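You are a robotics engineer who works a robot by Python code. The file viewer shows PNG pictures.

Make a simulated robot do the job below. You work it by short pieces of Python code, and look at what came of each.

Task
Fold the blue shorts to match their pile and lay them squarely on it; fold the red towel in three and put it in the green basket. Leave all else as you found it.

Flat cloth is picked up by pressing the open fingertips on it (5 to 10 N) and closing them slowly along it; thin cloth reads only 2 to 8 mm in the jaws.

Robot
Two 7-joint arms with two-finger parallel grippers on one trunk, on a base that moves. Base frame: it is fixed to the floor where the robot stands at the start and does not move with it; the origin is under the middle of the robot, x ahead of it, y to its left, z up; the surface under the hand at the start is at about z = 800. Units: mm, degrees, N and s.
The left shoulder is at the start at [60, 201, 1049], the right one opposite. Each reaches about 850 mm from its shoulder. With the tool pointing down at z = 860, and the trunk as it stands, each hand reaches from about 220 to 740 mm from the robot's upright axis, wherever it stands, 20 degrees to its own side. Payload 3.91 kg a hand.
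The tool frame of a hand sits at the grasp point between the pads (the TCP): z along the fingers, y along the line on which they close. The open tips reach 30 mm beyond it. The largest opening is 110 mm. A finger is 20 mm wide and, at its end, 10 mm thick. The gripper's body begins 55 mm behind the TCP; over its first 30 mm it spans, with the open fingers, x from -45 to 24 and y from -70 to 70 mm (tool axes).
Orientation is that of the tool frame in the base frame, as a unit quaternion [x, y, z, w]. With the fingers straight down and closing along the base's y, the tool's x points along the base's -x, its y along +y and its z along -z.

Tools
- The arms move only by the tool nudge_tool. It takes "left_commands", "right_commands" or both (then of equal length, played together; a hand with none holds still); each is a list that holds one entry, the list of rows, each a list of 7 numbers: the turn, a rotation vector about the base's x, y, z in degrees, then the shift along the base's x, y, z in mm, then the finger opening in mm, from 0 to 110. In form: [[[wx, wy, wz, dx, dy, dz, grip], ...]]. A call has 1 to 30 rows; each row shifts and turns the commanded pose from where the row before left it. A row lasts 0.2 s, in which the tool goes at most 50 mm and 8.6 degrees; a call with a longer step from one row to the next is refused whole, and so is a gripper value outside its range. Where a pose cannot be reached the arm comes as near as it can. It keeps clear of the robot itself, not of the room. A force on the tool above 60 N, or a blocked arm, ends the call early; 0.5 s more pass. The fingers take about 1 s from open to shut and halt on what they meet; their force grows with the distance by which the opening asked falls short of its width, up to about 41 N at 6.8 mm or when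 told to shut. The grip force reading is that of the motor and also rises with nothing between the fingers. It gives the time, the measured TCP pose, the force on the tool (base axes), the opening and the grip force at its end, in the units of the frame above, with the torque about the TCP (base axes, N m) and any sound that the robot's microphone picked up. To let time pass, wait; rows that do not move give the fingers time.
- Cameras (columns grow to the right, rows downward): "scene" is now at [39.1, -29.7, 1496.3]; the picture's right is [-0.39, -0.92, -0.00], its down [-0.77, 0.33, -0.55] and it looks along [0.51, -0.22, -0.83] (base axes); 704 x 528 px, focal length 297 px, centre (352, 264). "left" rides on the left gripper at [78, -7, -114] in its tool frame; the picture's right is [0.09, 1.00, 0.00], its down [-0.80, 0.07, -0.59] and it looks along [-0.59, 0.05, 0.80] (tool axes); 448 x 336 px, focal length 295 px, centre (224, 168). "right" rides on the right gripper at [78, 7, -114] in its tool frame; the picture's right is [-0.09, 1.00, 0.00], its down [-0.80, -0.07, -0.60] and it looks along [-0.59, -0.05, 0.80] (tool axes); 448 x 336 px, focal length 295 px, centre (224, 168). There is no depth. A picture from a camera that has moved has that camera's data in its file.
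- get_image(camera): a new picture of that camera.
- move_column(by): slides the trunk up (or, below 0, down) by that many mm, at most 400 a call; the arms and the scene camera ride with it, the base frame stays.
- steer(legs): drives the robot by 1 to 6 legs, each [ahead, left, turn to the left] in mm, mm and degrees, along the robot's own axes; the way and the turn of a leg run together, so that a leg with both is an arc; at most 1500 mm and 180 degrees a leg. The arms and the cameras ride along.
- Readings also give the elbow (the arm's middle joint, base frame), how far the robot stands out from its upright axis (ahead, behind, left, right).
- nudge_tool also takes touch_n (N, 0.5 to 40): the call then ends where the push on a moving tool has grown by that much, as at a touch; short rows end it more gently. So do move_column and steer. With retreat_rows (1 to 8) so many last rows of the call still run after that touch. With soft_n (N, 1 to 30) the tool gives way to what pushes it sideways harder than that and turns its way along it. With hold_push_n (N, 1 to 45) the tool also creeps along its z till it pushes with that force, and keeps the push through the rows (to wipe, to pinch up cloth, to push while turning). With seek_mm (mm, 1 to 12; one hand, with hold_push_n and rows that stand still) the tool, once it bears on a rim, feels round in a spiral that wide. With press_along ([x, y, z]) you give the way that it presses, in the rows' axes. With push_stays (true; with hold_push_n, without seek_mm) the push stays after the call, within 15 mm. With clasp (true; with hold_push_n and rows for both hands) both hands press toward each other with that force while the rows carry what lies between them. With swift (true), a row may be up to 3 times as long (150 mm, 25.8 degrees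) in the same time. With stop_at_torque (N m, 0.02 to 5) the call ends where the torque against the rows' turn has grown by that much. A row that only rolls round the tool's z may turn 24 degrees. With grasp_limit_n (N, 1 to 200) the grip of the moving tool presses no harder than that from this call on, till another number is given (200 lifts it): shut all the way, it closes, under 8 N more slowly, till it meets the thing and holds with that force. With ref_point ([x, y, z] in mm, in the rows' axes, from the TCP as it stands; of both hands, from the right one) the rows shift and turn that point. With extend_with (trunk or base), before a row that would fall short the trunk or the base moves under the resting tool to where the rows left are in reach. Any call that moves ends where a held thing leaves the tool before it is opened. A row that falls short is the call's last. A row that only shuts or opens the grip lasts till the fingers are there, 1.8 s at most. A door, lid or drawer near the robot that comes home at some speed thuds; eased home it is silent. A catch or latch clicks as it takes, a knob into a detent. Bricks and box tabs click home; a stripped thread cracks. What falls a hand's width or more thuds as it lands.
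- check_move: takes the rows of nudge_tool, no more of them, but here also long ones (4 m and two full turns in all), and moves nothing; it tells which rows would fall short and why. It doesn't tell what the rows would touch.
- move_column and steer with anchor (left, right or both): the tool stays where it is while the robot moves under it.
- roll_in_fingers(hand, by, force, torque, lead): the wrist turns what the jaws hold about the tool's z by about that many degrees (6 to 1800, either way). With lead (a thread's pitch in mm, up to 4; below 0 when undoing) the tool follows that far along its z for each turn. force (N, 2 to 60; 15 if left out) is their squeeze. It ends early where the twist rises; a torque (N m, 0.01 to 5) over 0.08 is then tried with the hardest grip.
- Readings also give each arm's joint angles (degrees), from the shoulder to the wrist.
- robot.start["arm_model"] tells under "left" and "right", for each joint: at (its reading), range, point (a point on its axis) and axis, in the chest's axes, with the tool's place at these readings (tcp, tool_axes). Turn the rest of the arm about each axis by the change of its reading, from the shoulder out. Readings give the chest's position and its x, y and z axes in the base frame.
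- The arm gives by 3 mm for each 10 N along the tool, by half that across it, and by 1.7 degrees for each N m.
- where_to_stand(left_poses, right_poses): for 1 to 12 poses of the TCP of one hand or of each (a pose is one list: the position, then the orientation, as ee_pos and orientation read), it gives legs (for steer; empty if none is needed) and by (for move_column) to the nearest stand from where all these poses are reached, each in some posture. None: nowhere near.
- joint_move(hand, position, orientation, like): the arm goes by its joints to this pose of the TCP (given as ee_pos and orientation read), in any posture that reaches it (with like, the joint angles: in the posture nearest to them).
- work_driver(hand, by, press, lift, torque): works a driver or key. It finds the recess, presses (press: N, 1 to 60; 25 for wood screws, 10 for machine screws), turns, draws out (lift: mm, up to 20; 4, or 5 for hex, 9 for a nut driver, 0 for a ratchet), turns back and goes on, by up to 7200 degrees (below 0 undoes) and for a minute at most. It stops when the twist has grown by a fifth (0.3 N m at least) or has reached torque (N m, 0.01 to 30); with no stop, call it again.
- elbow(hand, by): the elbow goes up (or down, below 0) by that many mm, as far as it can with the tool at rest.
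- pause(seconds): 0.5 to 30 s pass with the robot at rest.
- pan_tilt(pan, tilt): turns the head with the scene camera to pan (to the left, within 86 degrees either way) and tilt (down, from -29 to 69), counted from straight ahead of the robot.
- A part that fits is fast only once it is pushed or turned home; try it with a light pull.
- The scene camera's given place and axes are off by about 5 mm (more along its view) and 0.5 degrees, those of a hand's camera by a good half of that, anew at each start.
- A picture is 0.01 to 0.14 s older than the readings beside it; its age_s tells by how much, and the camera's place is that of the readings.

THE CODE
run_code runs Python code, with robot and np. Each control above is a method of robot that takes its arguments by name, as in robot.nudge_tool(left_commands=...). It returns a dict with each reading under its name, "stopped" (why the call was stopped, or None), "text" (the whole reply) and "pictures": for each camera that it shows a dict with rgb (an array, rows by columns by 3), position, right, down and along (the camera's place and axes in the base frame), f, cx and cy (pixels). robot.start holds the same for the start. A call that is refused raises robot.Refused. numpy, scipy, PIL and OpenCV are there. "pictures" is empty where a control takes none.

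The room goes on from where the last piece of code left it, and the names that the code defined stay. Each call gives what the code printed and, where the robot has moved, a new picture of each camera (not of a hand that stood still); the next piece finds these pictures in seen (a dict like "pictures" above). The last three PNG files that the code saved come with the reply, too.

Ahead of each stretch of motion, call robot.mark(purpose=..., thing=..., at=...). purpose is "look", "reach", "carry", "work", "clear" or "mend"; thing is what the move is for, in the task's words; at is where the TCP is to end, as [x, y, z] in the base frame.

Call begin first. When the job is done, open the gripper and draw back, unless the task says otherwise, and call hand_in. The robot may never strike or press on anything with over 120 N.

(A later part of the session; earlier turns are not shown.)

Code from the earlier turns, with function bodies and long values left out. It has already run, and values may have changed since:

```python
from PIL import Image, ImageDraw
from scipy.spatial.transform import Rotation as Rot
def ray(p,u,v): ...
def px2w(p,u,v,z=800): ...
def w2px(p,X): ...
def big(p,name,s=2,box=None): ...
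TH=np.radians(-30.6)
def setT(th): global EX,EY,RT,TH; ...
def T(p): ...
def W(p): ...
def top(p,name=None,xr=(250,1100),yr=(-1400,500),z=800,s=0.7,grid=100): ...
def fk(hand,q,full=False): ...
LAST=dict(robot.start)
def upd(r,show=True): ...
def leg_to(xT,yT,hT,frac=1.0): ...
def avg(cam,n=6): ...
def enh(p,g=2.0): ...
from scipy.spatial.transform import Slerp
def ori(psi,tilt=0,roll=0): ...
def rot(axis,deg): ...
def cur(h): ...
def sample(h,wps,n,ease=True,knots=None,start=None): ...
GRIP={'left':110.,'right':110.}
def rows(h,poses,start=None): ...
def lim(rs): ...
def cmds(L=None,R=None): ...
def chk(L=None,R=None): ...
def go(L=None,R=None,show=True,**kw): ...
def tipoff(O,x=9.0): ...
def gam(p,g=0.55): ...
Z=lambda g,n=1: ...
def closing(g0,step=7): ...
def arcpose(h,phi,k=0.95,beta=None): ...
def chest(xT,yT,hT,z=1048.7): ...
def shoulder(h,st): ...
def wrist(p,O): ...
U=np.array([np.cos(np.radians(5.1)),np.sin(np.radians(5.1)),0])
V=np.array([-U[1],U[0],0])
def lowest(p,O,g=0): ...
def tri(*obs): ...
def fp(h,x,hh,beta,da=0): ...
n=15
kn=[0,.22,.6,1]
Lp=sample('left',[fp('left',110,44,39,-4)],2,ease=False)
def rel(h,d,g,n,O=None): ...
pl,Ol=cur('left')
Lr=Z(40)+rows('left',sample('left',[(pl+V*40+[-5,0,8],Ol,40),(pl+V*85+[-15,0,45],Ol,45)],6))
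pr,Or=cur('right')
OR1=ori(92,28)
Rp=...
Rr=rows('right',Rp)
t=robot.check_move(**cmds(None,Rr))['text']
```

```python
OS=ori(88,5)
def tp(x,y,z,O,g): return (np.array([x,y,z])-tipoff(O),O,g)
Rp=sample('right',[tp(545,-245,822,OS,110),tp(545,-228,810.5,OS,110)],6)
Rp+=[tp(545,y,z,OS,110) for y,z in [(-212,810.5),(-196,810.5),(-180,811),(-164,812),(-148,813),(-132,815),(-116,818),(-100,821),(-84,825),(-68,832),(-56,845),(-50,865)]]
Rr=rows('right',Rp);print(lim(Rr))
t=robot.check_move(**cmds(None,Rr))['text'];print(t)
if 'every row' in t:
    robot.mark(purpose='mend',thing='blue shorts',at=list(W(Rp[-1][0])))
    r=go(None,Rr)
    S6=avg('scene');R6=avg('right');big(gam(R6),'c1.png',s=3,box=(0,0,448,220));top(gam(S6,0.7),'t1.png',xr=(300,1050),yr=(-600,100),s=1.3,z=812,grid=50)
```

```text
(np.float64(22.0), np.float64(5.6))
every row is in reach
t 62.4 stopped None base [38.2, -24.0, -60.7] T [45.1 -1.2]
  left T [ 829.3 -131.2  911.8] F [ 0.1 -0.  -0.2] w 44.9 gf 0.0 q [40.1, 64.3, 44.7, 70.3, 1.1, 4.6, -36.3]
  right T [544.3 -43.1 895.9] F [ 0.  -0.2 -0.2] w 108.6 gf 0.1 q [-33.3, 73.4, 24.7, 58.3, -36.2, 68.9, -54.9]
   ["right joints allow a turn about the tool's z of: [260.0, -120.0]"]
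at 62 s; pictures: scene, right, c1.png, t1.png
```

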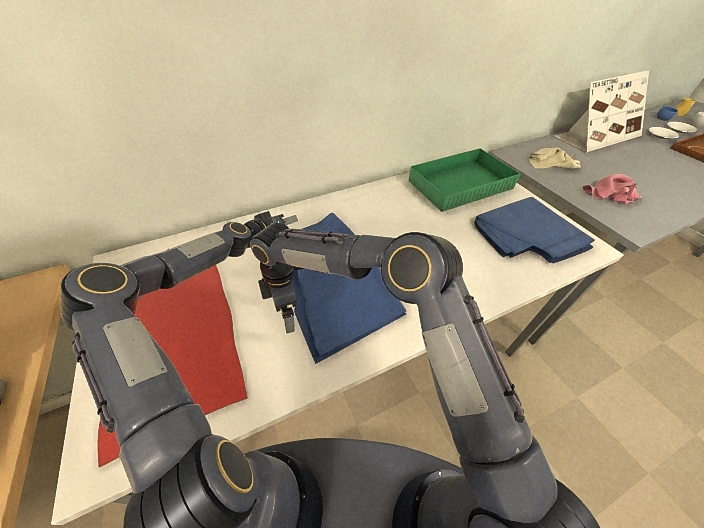

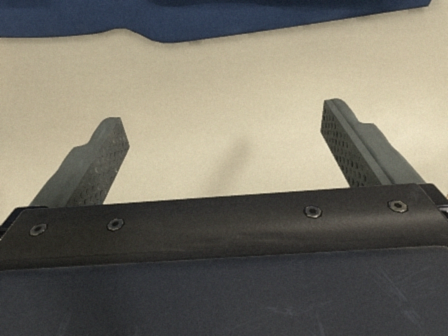

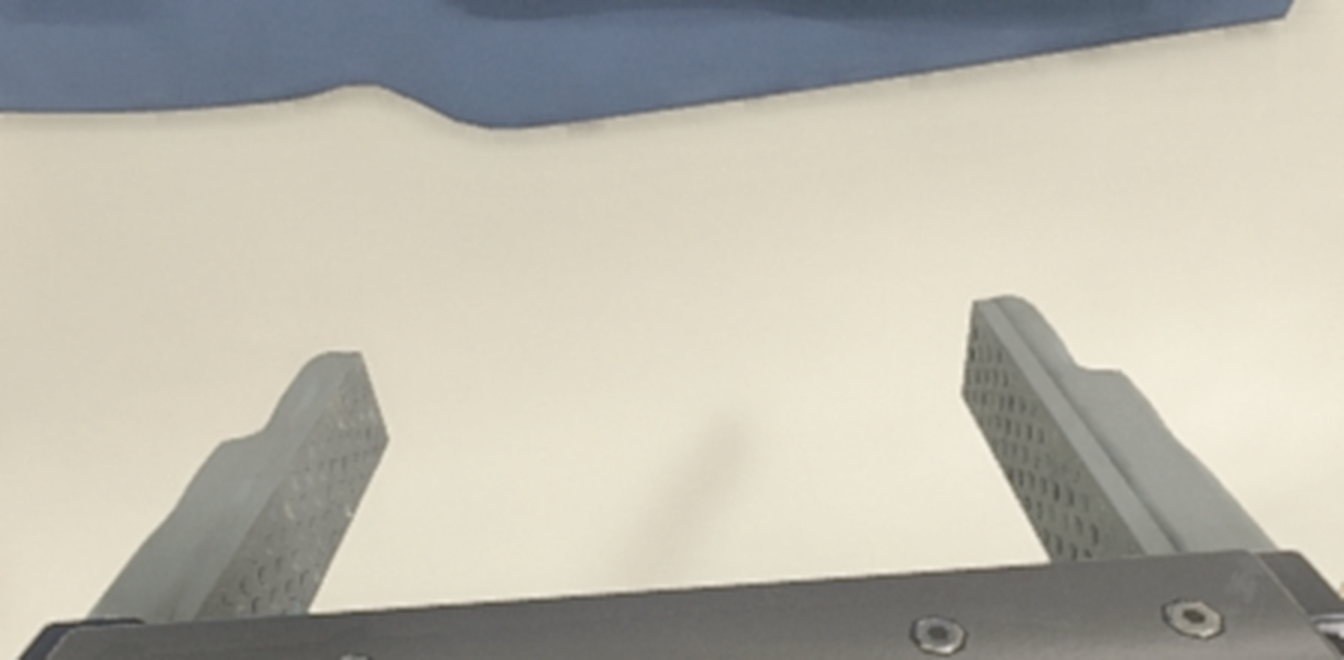

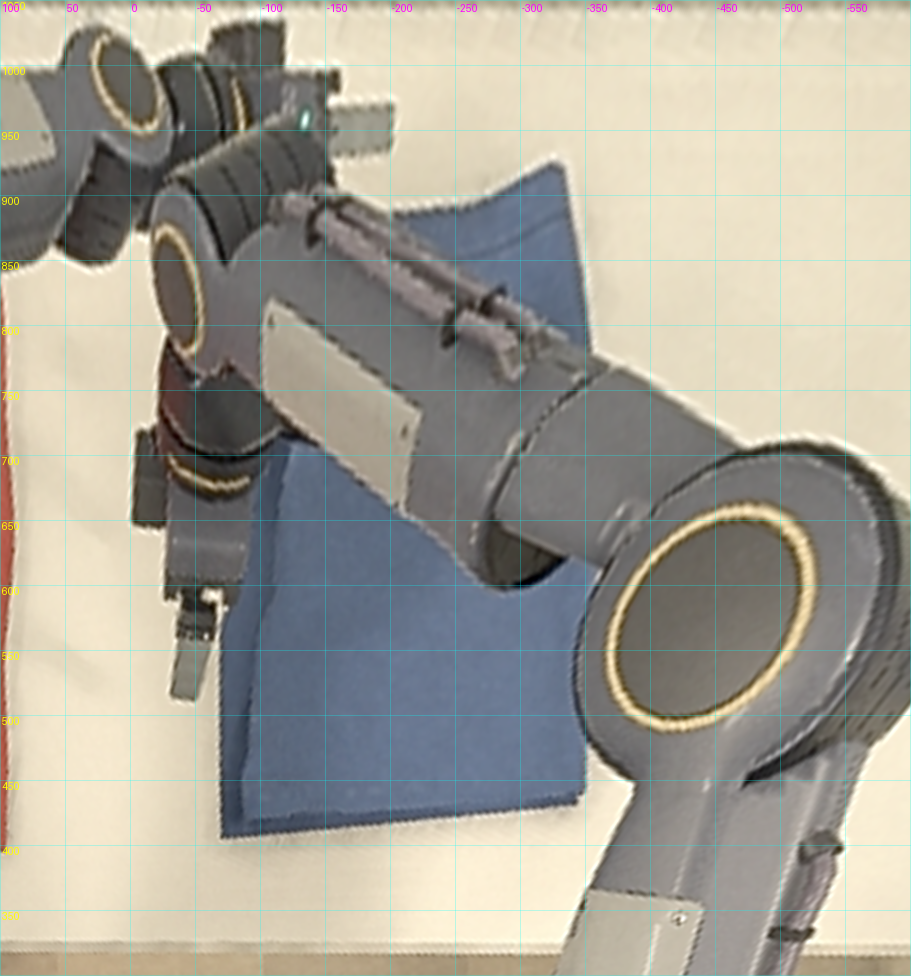

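```python
OD=ori(5,0)
def tp(x,y,z,O,g,xo=0): return (np.array([x,y,z])-tipoff(O,xo),O,g)
Rp=sample('right',[tp(510,-150,875,ori(45,2),110),tp(472,-228,835,ori(8,0),110),tp(470,-230,816,OD,110)],14)
Rr=rows('right',Rp);print(lim(Rr))
t=robot.check_move(**cmds(None,Rr))['text'];print(t)
if 'every row' in t:
    robot.mark(purpose='reach',thing='blue shorts',at=list(W(Rp[-1][0])))
    r=go(None,Rr)
    S6=avg('scene');top(gam(S6,0.7),'t0.png',xr=(280,1000),yr=(-500,50),s=1.3,z=810,grid=50)
    robot.mark(purpose='work',thing='blue shorts',at=list(W(Rp[-1][0]-U*95)))
    d=list(W(-U*7))
    r=go(None,Z(110,4)+[[0,0,0]+d+[110]]*4,hold_push_n=4)
    S7=avg('scene');R7=avg('right');big(gam(R7),'c1.png',s=3,box=(0,0,448,220));top(gam(S7,0.7),'t1.png',xr=(280,1000),yr=(-500,50),s=1.3,z=810,grid=50)
```

```text
(np.float64(20.9), np.float64(7.3))
every row is in reach
t 65.7 stopped None base [38.2, -24.0, -60.7] T [45.1 -1.2]
  left T [ 829.3 -131.2  911.9] F [ 0.1 -0.3 -0.1] w 44.9 gf 0.1 q [40.1, 64.2, 44.7, 70.3, 1.1, 4.7, -36.3]
  right T [ 469.8 -230.3  845.9] F [-0.2  0.2  0.3] w 108.6 gf 0.0 q [-24.8, 57.4, 2.0, 87.0, -27.5, 48.0, 11.5]
   ["right joints allow a turn about the tool's z of: [220.0, -200.0]"]
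t 67.7 stopped None base [38.2, -24.0, -60.6] T [45.1 -1.2]
  left T [ 829.2 -131.1  911.8] F [-0.1 -0.3 -0.5] w 44.9 gf 0.1 q [40.1, 64.3, 44.7, 70.3, 1.1, 4.7, -36.3]
  right T [ 442.7 -233.1  835.3] F [1.4 0.5 3.4] w 108.6 gf 0.1 q [-24.6, 55.3, 0.8, 93.9, -28.6, 42.9, 13.0]
   ["right joints allow a turn about the tool's z of: [220.0, -210.0]"]
at 68 s; pictures: scene, right, t0.png, c1.png, t1.png
```

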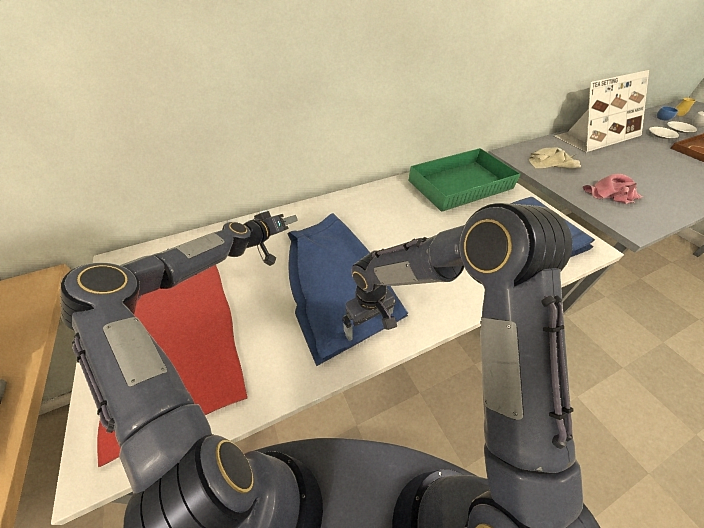

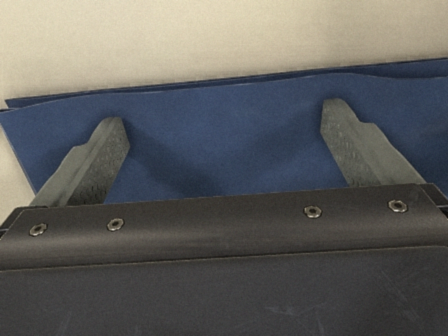

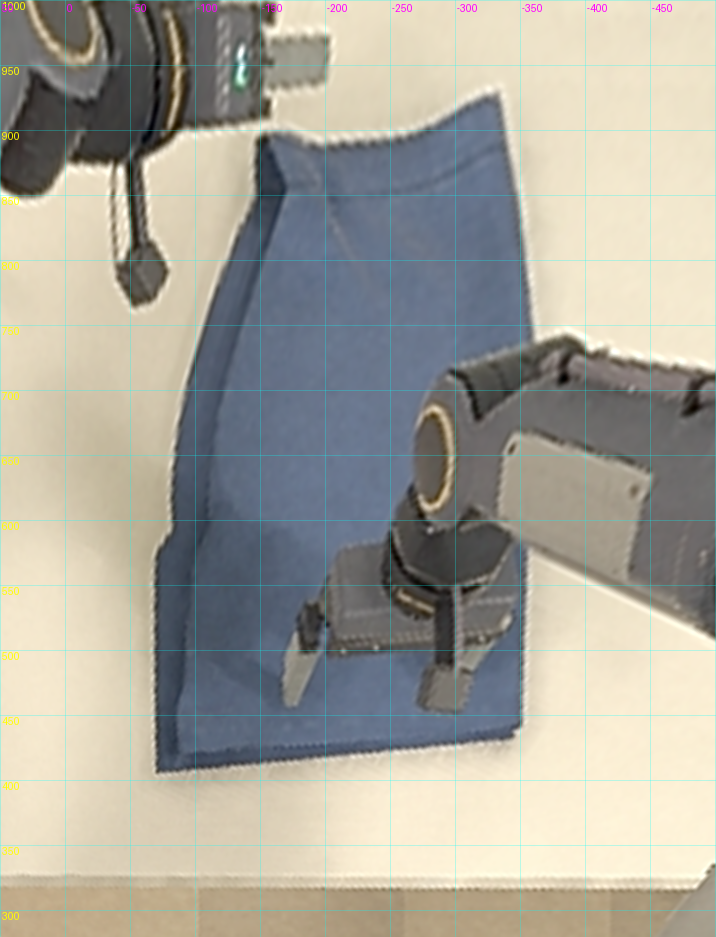

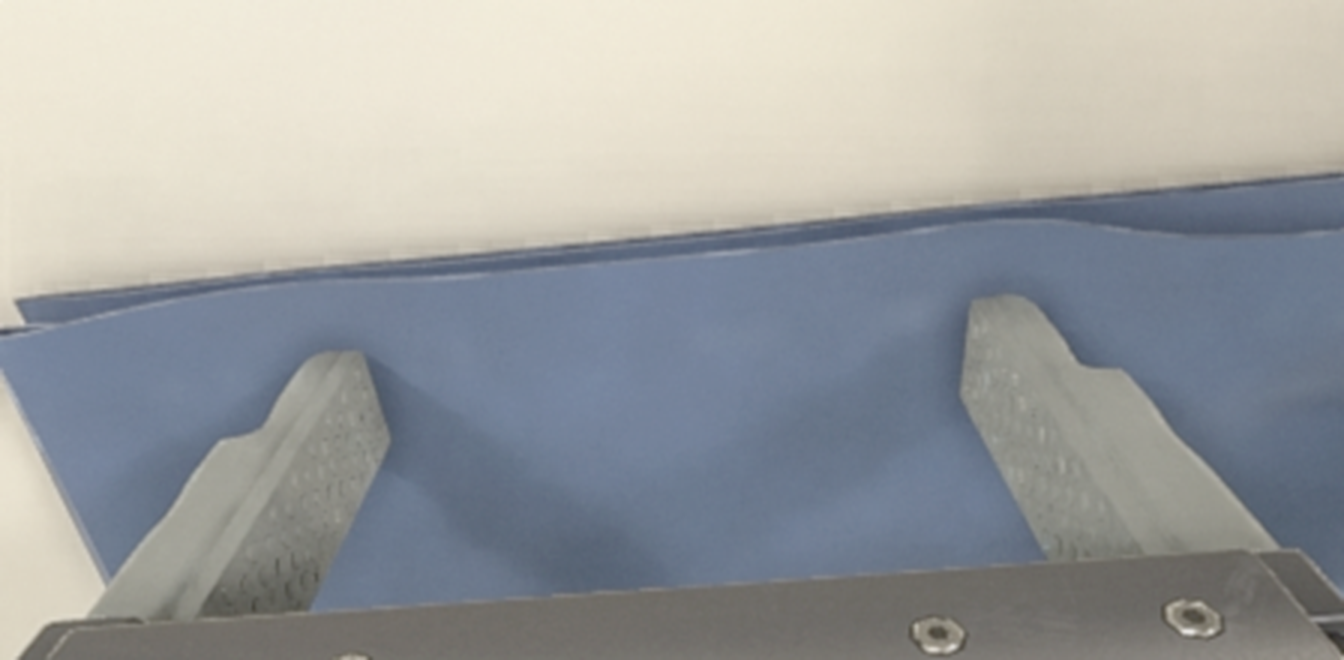

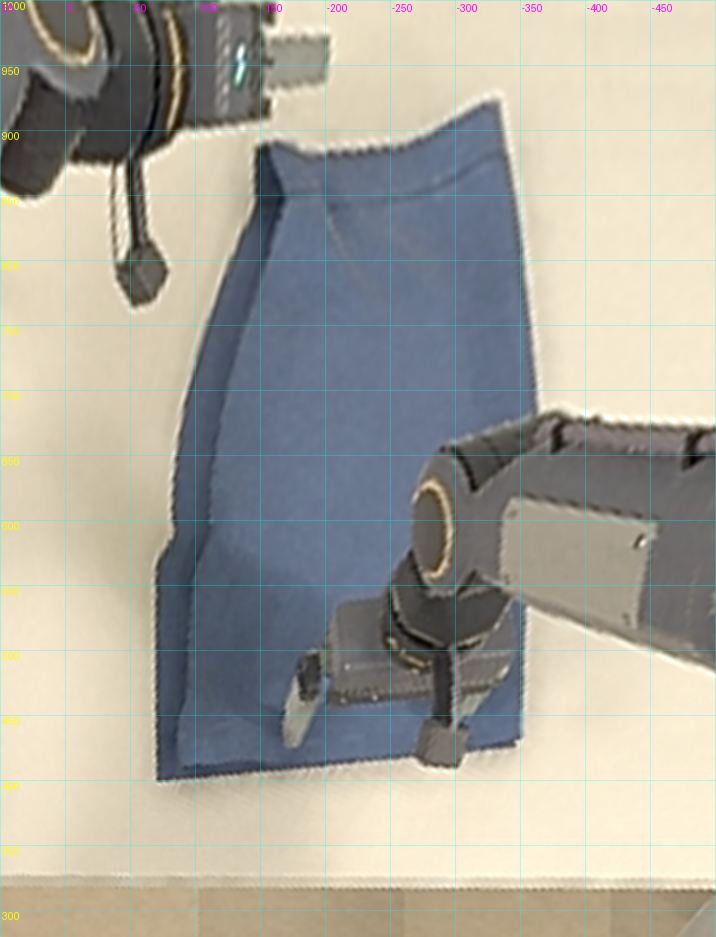

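```python
d=list(W(-U*8.6))
r=go(None,Z(110,1)+[[0,0,0]+d+[110]]*10,hold_push_n=5)
S7=avg('scene');top(gam(S7,0.7),'t1.png',xr=(280,1000),yr=(-500,50),s=1.3,z=810,grid=50)
```

```text
t 70.4 stopped None base [38.2, -24.0, -60.7] T [45.1 -1.2]
  left T [ 829.3 -131.2  911.8] F [-0.  -0.4 -0.3] w 44.9 gf 0.1 q [40.1, 64.3, 44.7, 70.2, 1.1, 4.7, -36.3]
  right T [ 357.1 -240.8  835. ] F [2.3 0.1 4.5] w 108.5 gf 0.2 q [-25.5, 46.5, -3.0, 112.9, -31.8, 32.5, 16.7]
   ["right joints allow a turn about the tool's z of: [240.0, -220.0]"]
at 71 s; pictures: scene, right, t1.png
```

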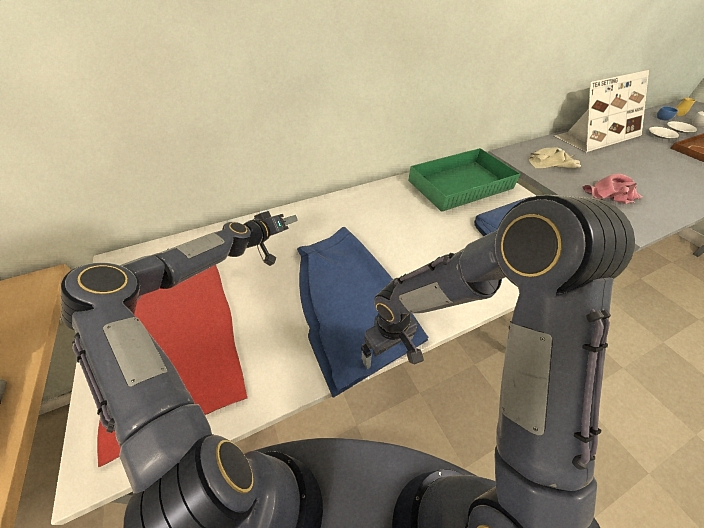

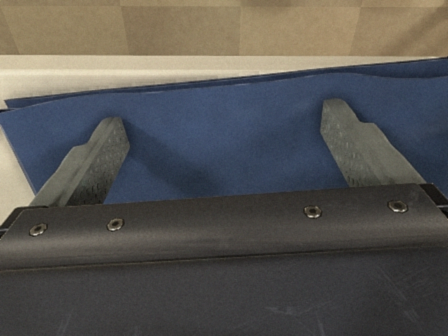

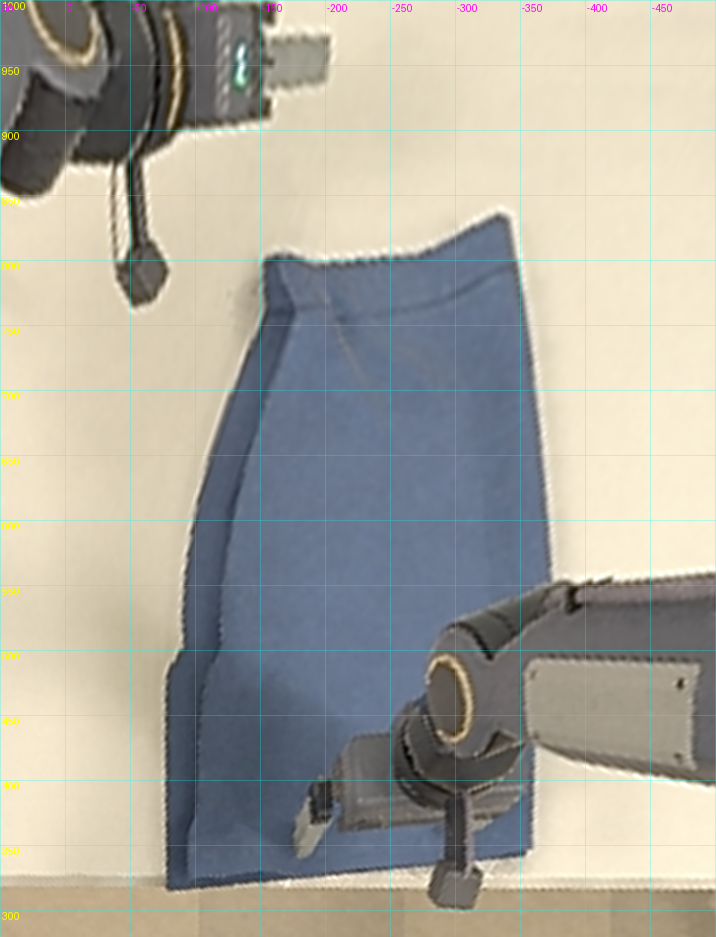

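```python
OWL=ori(-85,10);OWR=ori(95,10)
st1=np.array([108,-250,0.]);st0=T(list(LAST['robot x, y, heading'][:2])+[0]);h0=LAST['robot x, y, heading'][2]-np.degrees(TH)
Rh=rot([0,0,1],h0)
def back(p,O,g): return (st0+Rh@(np.array(p)-st1),Rh@O,g)
pl,Ol=cur('left');pr,Or=cur('right')
tl=back([770,-170,930],OWL,60);tr=back([775,-335,930],OWR,60)
n=17
Lp=sample('left',[(pl*0.5+tl[0]*0.5+[0,20,20],Slerp([0,1],Rot.from_matrix([Ol,tl[1]]))(0.5).as_matrix(),52),tl],n)
Rp=sample('right',[(pr+[5,-3,35],rot([0,0,1],5)@Or,110),tr],n)
Lr=rows('left',Lp);Rr=rows('right',Rp);print(Lp[-1][0],Rp[-1][0],lim(Lr),lim(Rr))
t=robot.check_move(**cmds(Lr,Rr))['text'];print(t)
if 'every row' in t:
    robot.mark(purpose='reach',thing='blue shorts',at=list(W([770,-170,930])))
    r=go(Lr,Rr)
    l=leg_to(108,-250,0);print(l)
    r=upd(robot.steer(legs=[l]));print(r['text'].split('\n')[-8:])
    S8=avg('scene');L8=avg('left');R8=avg('right');top(gam(S8,0.7),'t1.png',xr=(280,1000),yr=(-500,50),s=1.3,z=810,grid=50)
```

```text
[ 657.9 -264.   930. ] [ 579.5 -409.3  930. ] (np.float64(18.1), np.float64(7.4)) (np.float64(32.1), np.float64(4.4))
every row is in reach
t 75.0 stopped None base [38.2, -24.0, -60.7] T [45.1 -1.2]
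  left T [ 658.7 -264.   929.5] F [-0.4 -0.1 -0.1] w 58.0 gf 0.1 q [-2.3, 66.8, 23.7, 41.6, -32.5, 77.1, -64.0]
  right T [ 579.3 -409.6  928.6] F [-0.1  0.1 -0.5] w 59.7 gf 0.1 q [-3.9, 68.7, 20.4, 36.6, -29.3, 80.3, -76.8]
   ["left joints allow a turn about the tool's z of: [110.0, -250.0]", "right joints allow a turn about the tool's z of: [260.0, -100.0]"]
[126.79881459090272, -226.51647636845465, 30.099999999999998]
t 77.2 stopped None base [-33.3, -267.6, -30.6] T [ 107.6 -247.3]
  left T [ 771.8 -171.5  929.3] F [-0.5 -0.1  0.1] w 58.0 gf 0.1 q [-2.3, 66.8, 23.7, 41.6, -32.5, 77.1, -64.0]
  right T [ 775.2 -337.   928. ] F [ 0.1 -0.4 -0.2] w 59.7 gf 0.1 q [-3.9, 68.7, 20.4, 36.7, -29.3, 80.2, -76.7]
['right_joint angles: [-3.9, 68.7, 20.4, 36.7, -29.3, 80.2, -76.7]', 'right_elbow: [173.0, -654.0, 1171.0]', 'trunk travel left (down, up): [-493.0, 97.0]', 'robot x, y, heading: [-33.3, -267.6, -30.6]', 'stands out: [730.0, 290.0, 310.0, 300.0]', 'chest position: [-30.3, -272.0, 1048.6]', 'chest axes: [[0.858, -0.5136, -0.0034], [0.5136, 0.858, 0.0001], [0.0028, -0.0018, 1.0]]', 'head pan, tilt: [5.0, 48.0]']
at 77 s; pictures: scene, right, left, t1.png
```

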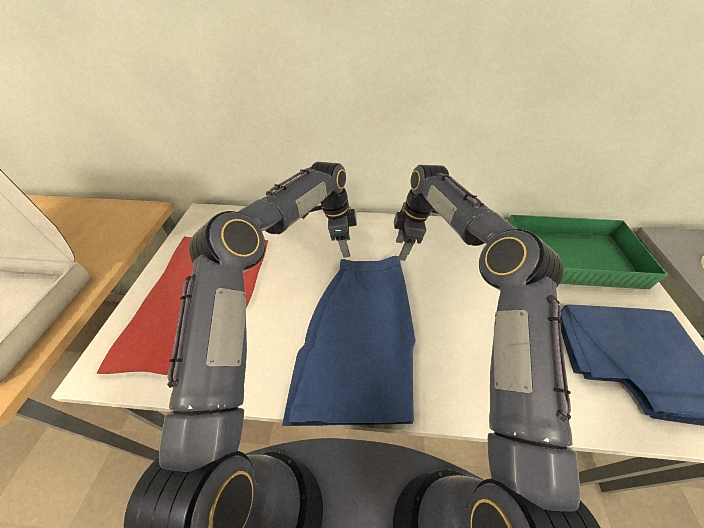

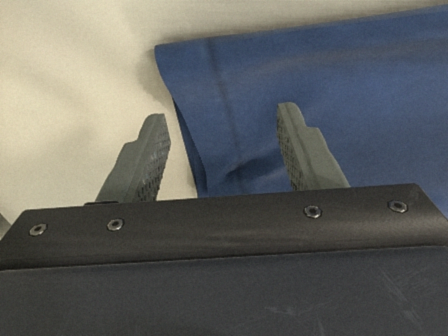

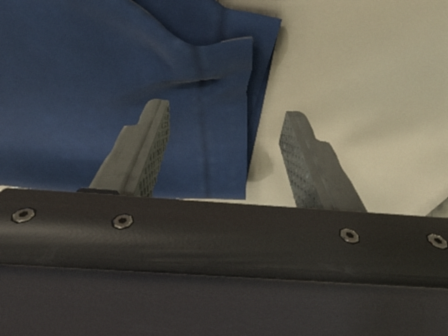

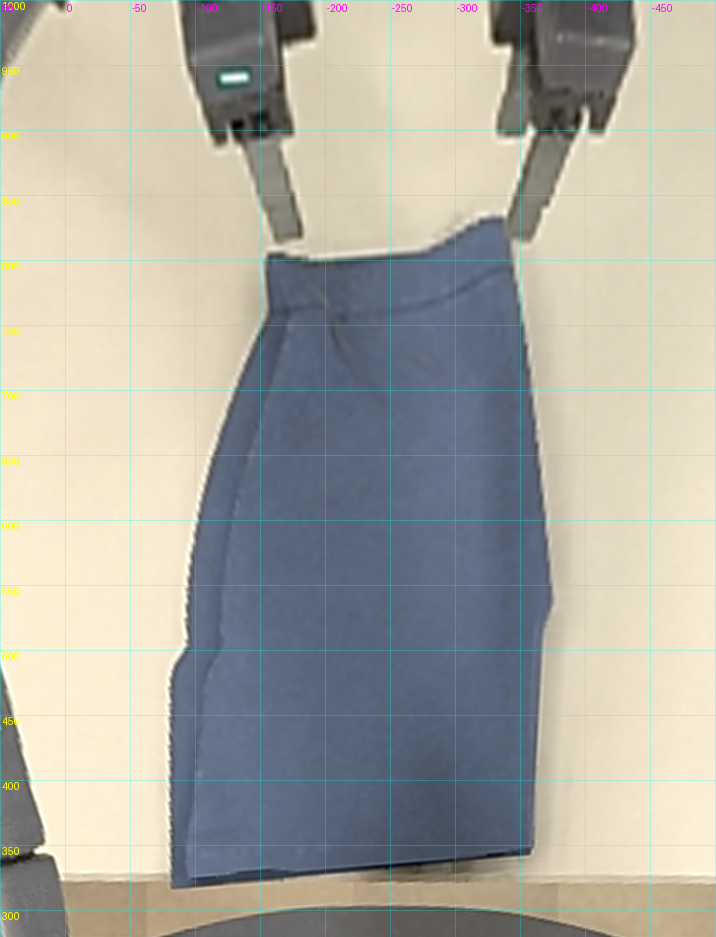

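```python
big(gam(L8),'c1.png',s=4,box=(100,0,400,210));big(gam(R8),'c2.png',s=4,box=(100,0,400,210))
a=top(gam(L8),'t1.png',xr=(700,860),yr=(-360,-120),s=4,z=808,grid=20)
a=top(gam(R8),'t2.png',xr=(700,860),yr=(-360,-120),s=4,z=812,grid=20)
I=Image.new('RGB',(960,1280));I.paste(Image.open('t1.png'),(0,0));I.paste(Image.open('t2.png'),(0,640));I.save('t3.png')
import os;os.remove('t1.png');os.remove('t2.png')
print(tri((S8,399,256.5),(R8,155,45)), tri((S8,341,260.5),(L8,252,37)))
```

```text
(array([ 823.9, -340.3,  816.7]), [array([0.3, 0.4]), array([-1.1,  2.1])]) (array([ 786.6, -156.5,  823.1]), [array([-0.2,  0.2]), array([0.5, 1.3])])
at 77 s; pictures: c1.png, c2.png, t3.png
```

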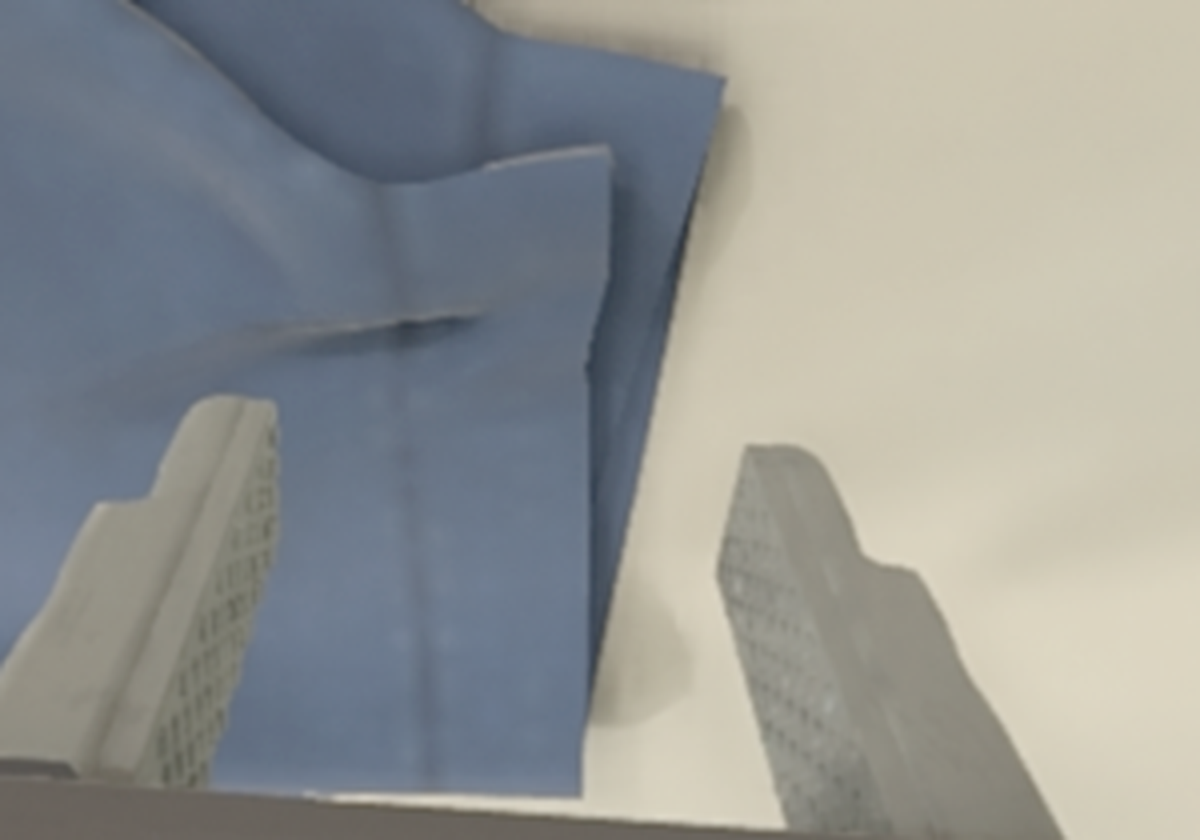

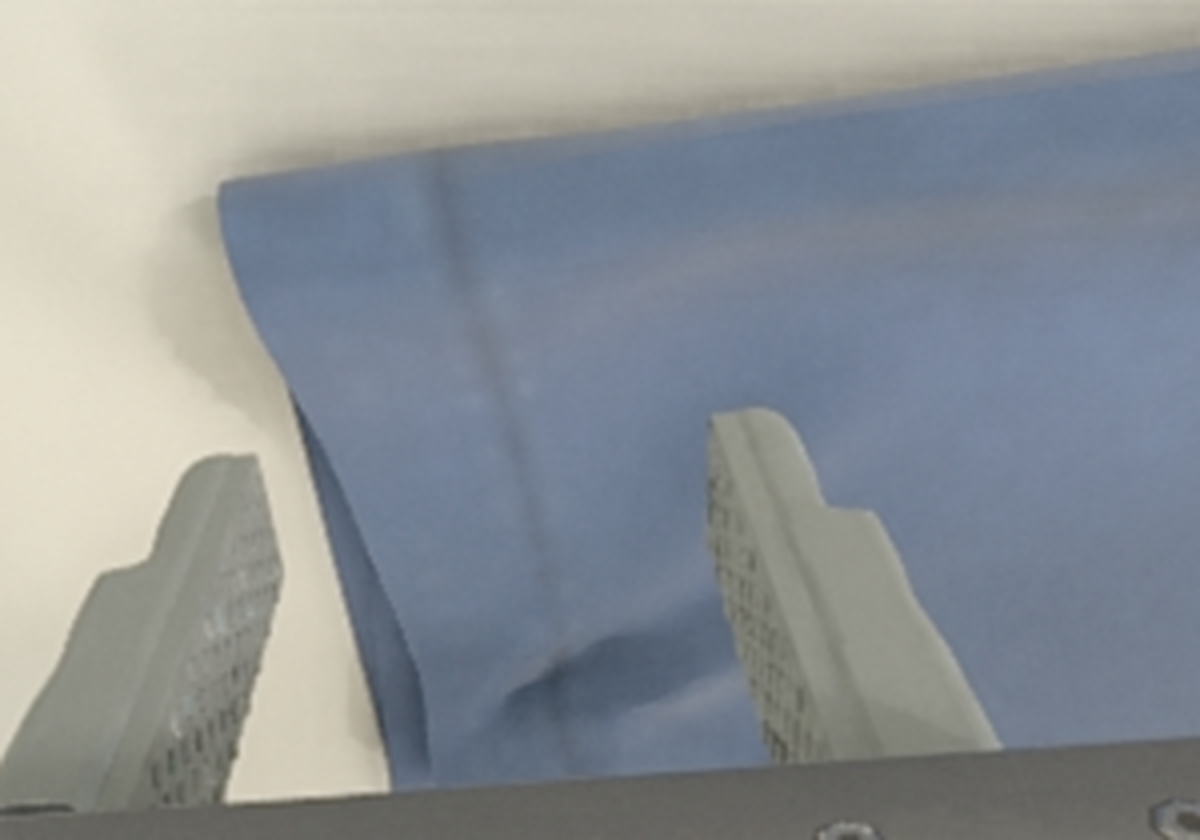

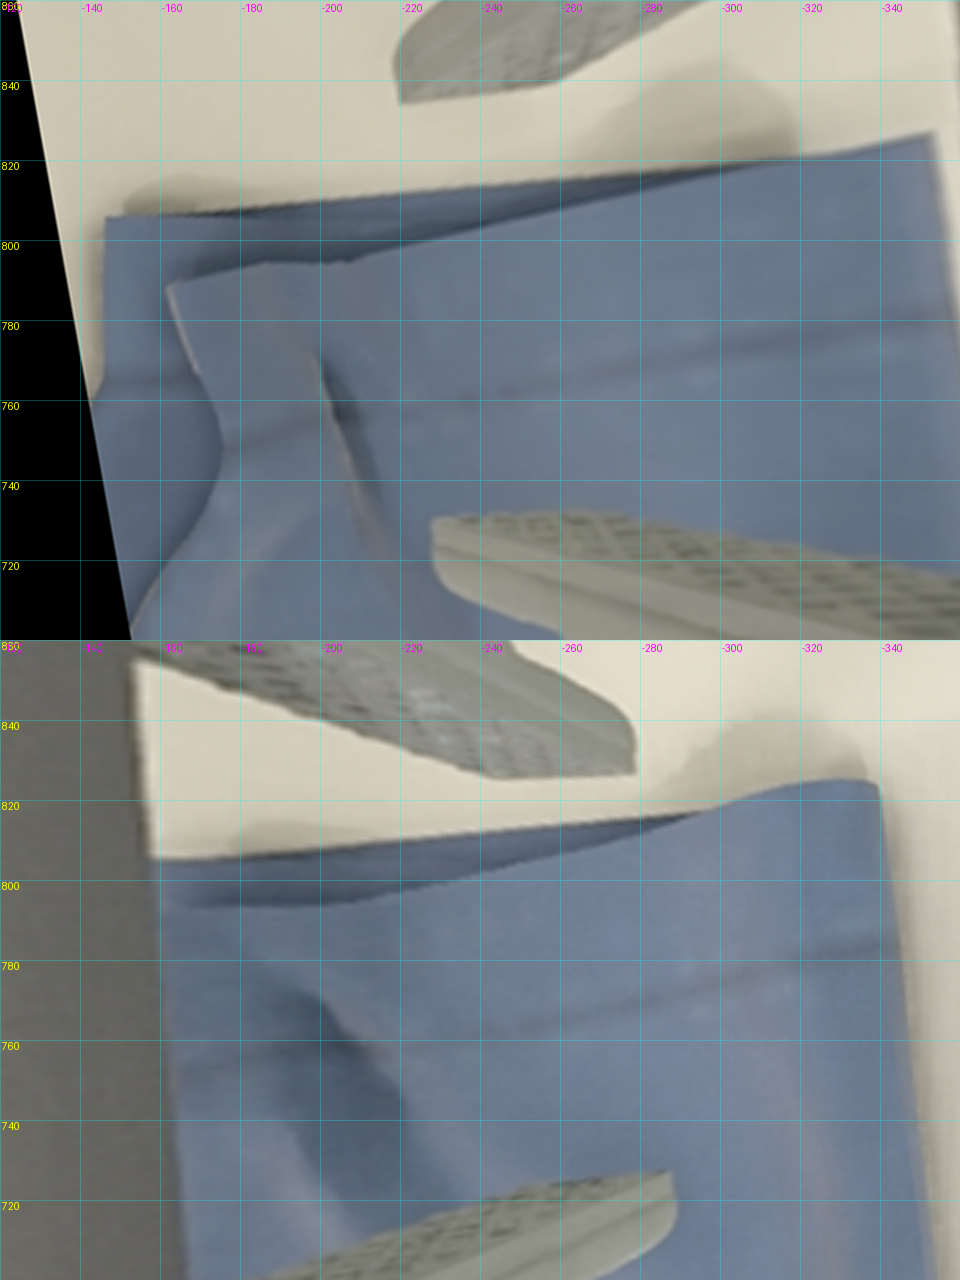

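```python
OWL=ori(-84.5,4);OWR=ori(95.5,4)
Lp=sample('left',[tp(760,-185,850,OWL,46),tp(760,-185,813,OWL,46)],7);Rp=sample('right',[tp(780,-315,850,OWR,46),tp(780,-315,813,OWR,46)],7)
Lr=rows('left',Lp);Rr=rows('right',Rp);print(lim(Lr),lim(Rr))
t=robot.check_move(**cmds(Lr,Rr))['text'];print(t)
if 'every row' in t:
    robot.mark(purpose='reach',thing='blue shorts',at=list(W(Lp[-1][0])))
    r=go(Lr,Rr,show=False)
    r=go(Z(46,6),Z(46,6),hold_push_n=8,press_along=[0,0,-1])
```

```text
(np.float64(16.1), np.float64(1.9)) (np.float64(16.4), np.float64(1.8))
every row is in reach
t 80.6 stopped None base [-33.3, -267.7, -30.6] T [ 107.6 -247.4]
  left T [ 759.6 -182.8  835.7] F [-0.6  0.   7.5] w 45.9 gf 0.2 q [-3.5, 73.3, 18.4, 46.5, -36.6, 67.8, -59.0]
  right T [ 780.1 -317.2  834.9] F [-0.3 -1.1 10. ] w 45.6 gf 0.1 q [-6.2, 79.0, 15.9, 33.7, -33.2, 73.6, -74.9]
   ["left joints allow a turn about the tool's z of: [120.0, -250.0]", "right joints allow a turn about the tool's z of: [260.0, -100.0]"]
at 81 s; pictures: scene, right, left
```

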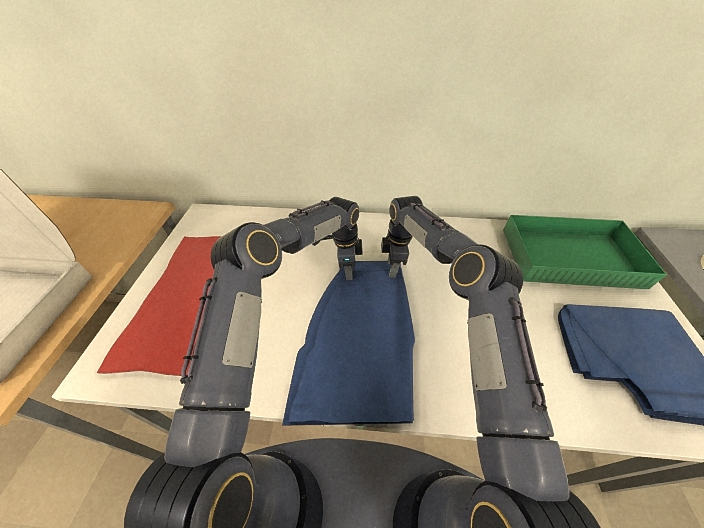

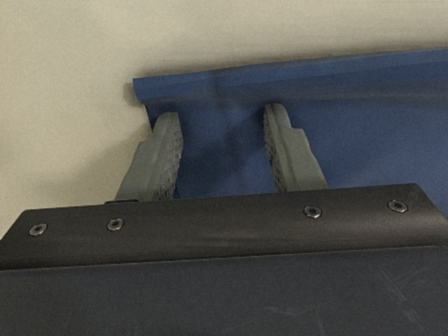

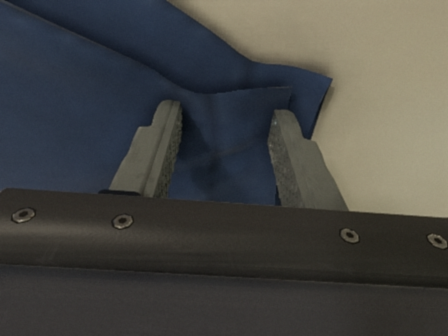

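```python
def closing2(g0,d,step=4.5):
    gs=list(np.arange(g0-step,7,-step))+[2]
    return [[0,0,0]+[float(x) for x in W(d)]+[float(g)] for g in gs]+[[0,0,0,0,0,0,0]]
robot.mark(purpose='work',thing='blue shorts',at=list(W([752,-185,835])))
c=closing2(46,-U*1.0);print([x[6] for x in c])
r=go(c,c,hold_push_n=8,press_along=[0,0,-1])
```

```text
[41.5, 37.0, 32.5, 28.0, 23.5, 19.0, 14.5, 10.0, 2.0, 0]
t 85.2 stopped None base [-33.3, -267.7, -30.6] T [ 107.6 -247.4]
  left T [ 751.6 -184.7  836.9] F [ 0.8 -1.3  7.9] w 4.4 gf 41.5 q [-3.5, 71.8, 18.2, 49.6, -36.5, 66.6, -57.5]
  right T [ 772.1 -317.8  836.1] F [0.4 1.4 7.3] w 4.9 gf 28.7 q [-5.6, 76.7, 15.9, 38.4, -33.0, 71.5, -73.5]
   ["left joints allow a turn about the tool's z of: [120.0, -250.0]", "right joints allow a turn about the tool's z of: [260.0, -100.0]"]
at 85 s; pictures: scene, right, left
```

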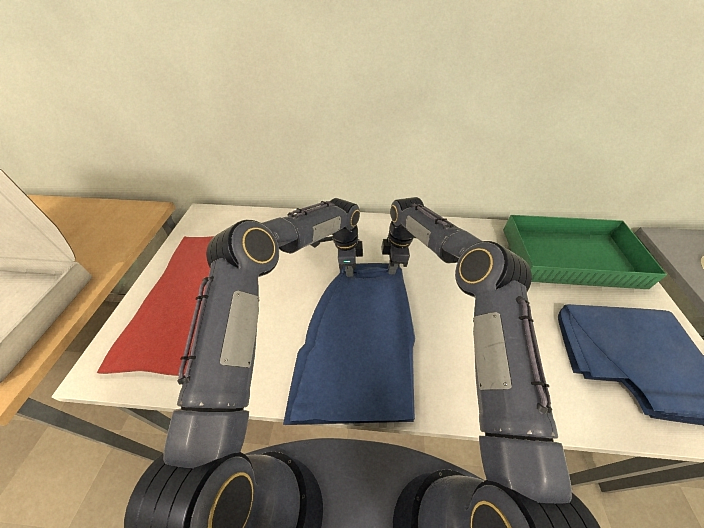

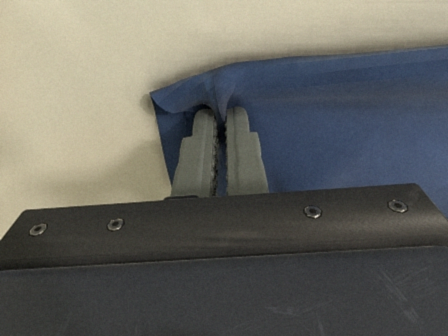

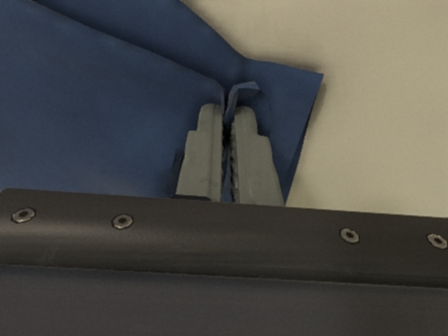

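```python
L9=avg('left');R9=avg('right');S9=avg('scene')
big(gam(L9,0.45),'c1.png',s=5,box=(120,20,360,210));big(gam(R9,0.45),'c2.png',s=5,box=(120,20,360,210))
top(gam(S9,0.7),'t1.png',xr=(280,1000),yr=(-500,50),s=1.3,z=810,grid=50)
print(T(px2w(L9,323,74,808)),T(px2w(R9,149,94,808)))
```

```text
[ 791.8 -146.8  808. ] [ 809.5 -335.6  808. ]
at 85 s; pictures: c1.png, c2.png, t1.png
```

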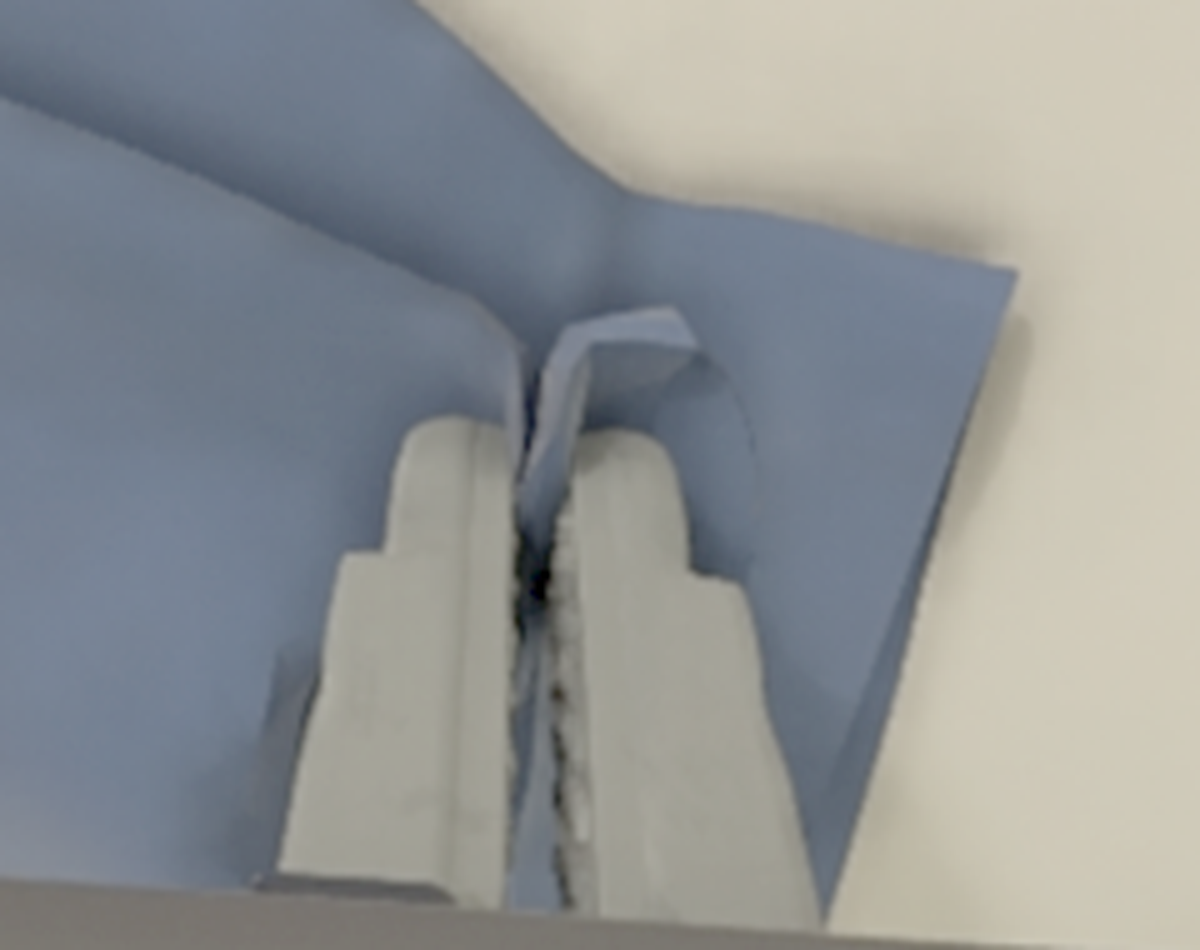

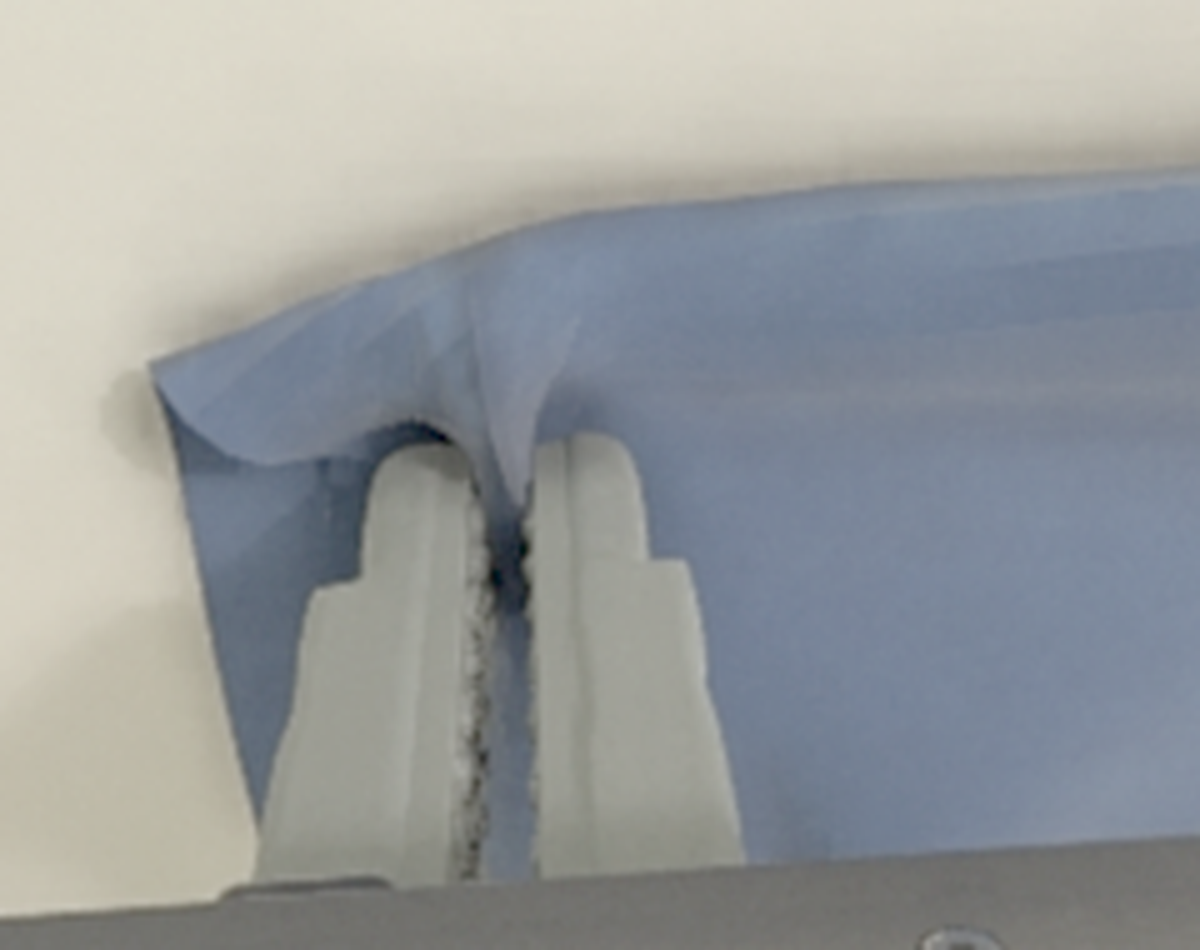

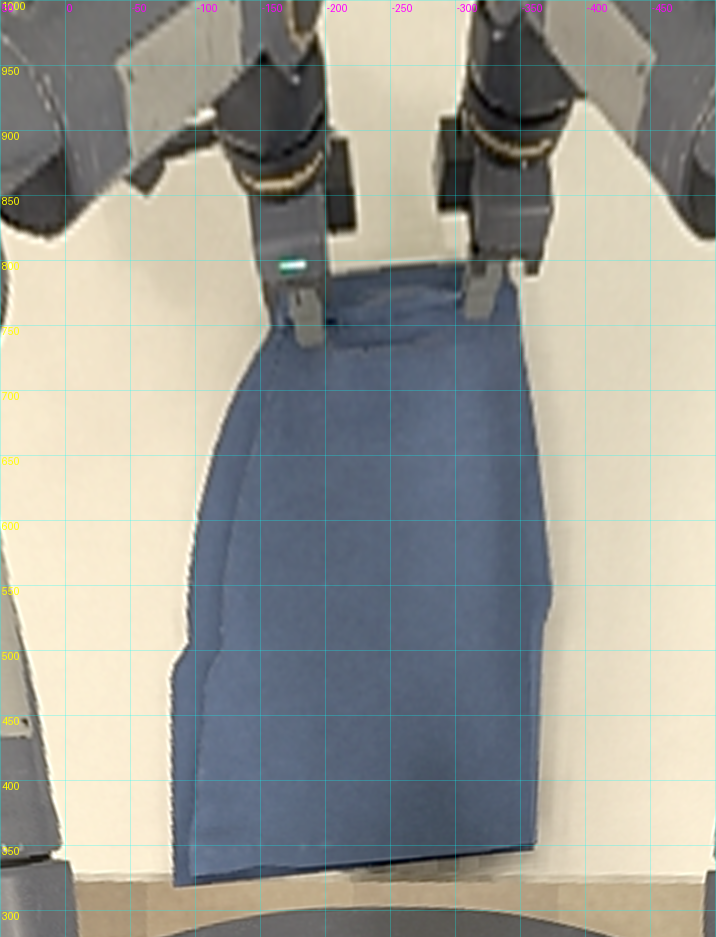

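```python
pl,Ol=cur('left');Uw=np.array([np.cos(np.radians(5.5)),np.sin(np.radians(5.5)),0]);Vw=np.array([-Uw[1],Uw[0],0])
N0=pl+Ol@np.array([0,0,30.])-Uw*2.2;print(N0)   # inner tip edge of the near finger
OB=ori(-84.5,1.5)
def lp(g,tilt,z):
    O=rot(Vw,tilt)@OB;y=O[:,1]*np.sign(O[:,1]@Uw)
    q=np.array([N0[0],N0[1],z]);return (q+y*g/2-O[:,2]*30,O,float(g))
Lp=[lp(18,0.5,809),lp(34,1.5,814),lp(50,2.5,819),lp(66,3.3,821),lp(66,3.3,820),lp(66,3.3,815),lp(66,3.3,810)]
Lr=rows('left',Lp);print(lim(Lr),Lp[-1][0])
t=robot.check_move(**cmds(Lr+[[0,0,0,0,0,-6,66]],None))['text'];print(t)
if 'every row' in t:
    robot.mark(purpose='mend',thing='blue shorts',at=list(W(Lp[-1][0])))
    r=go(Lr,None)
    L9=avg('left');big(gam(L9,0.45),'c1.png',s=5,box=(120,20,360,210))
```

```text
[ 749.7 -187.1  807. ]
(np.float64(9.7), np.float64(2.7)) [ 784.1 -183.   838. ]
every row is in reach
t 87.1 stopped None base [-33.3, -267.7, -30.6] T [ 107.6 -247.4]
  left T [ 783.6 -181.8  833.9] F [-0.5 -0.2  0.9] w 66.1 gf 0.1 q [-6.8, 83.6, 17.7, 24.0, -35.4, 81.8, -65.5]
  right T [ 772.2 -318.   836. ] F [0.3 1.3 7.3] w 4.9 gf 28.3 q [-5.5, 76.6, 15.9, 38.6, -33.0, 71.5, -73.5]
   ["left joints allow a turn about the tool's z of: [110.0, -240.0]"]
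at 87 s; pictures: scene, left, c1.png
```

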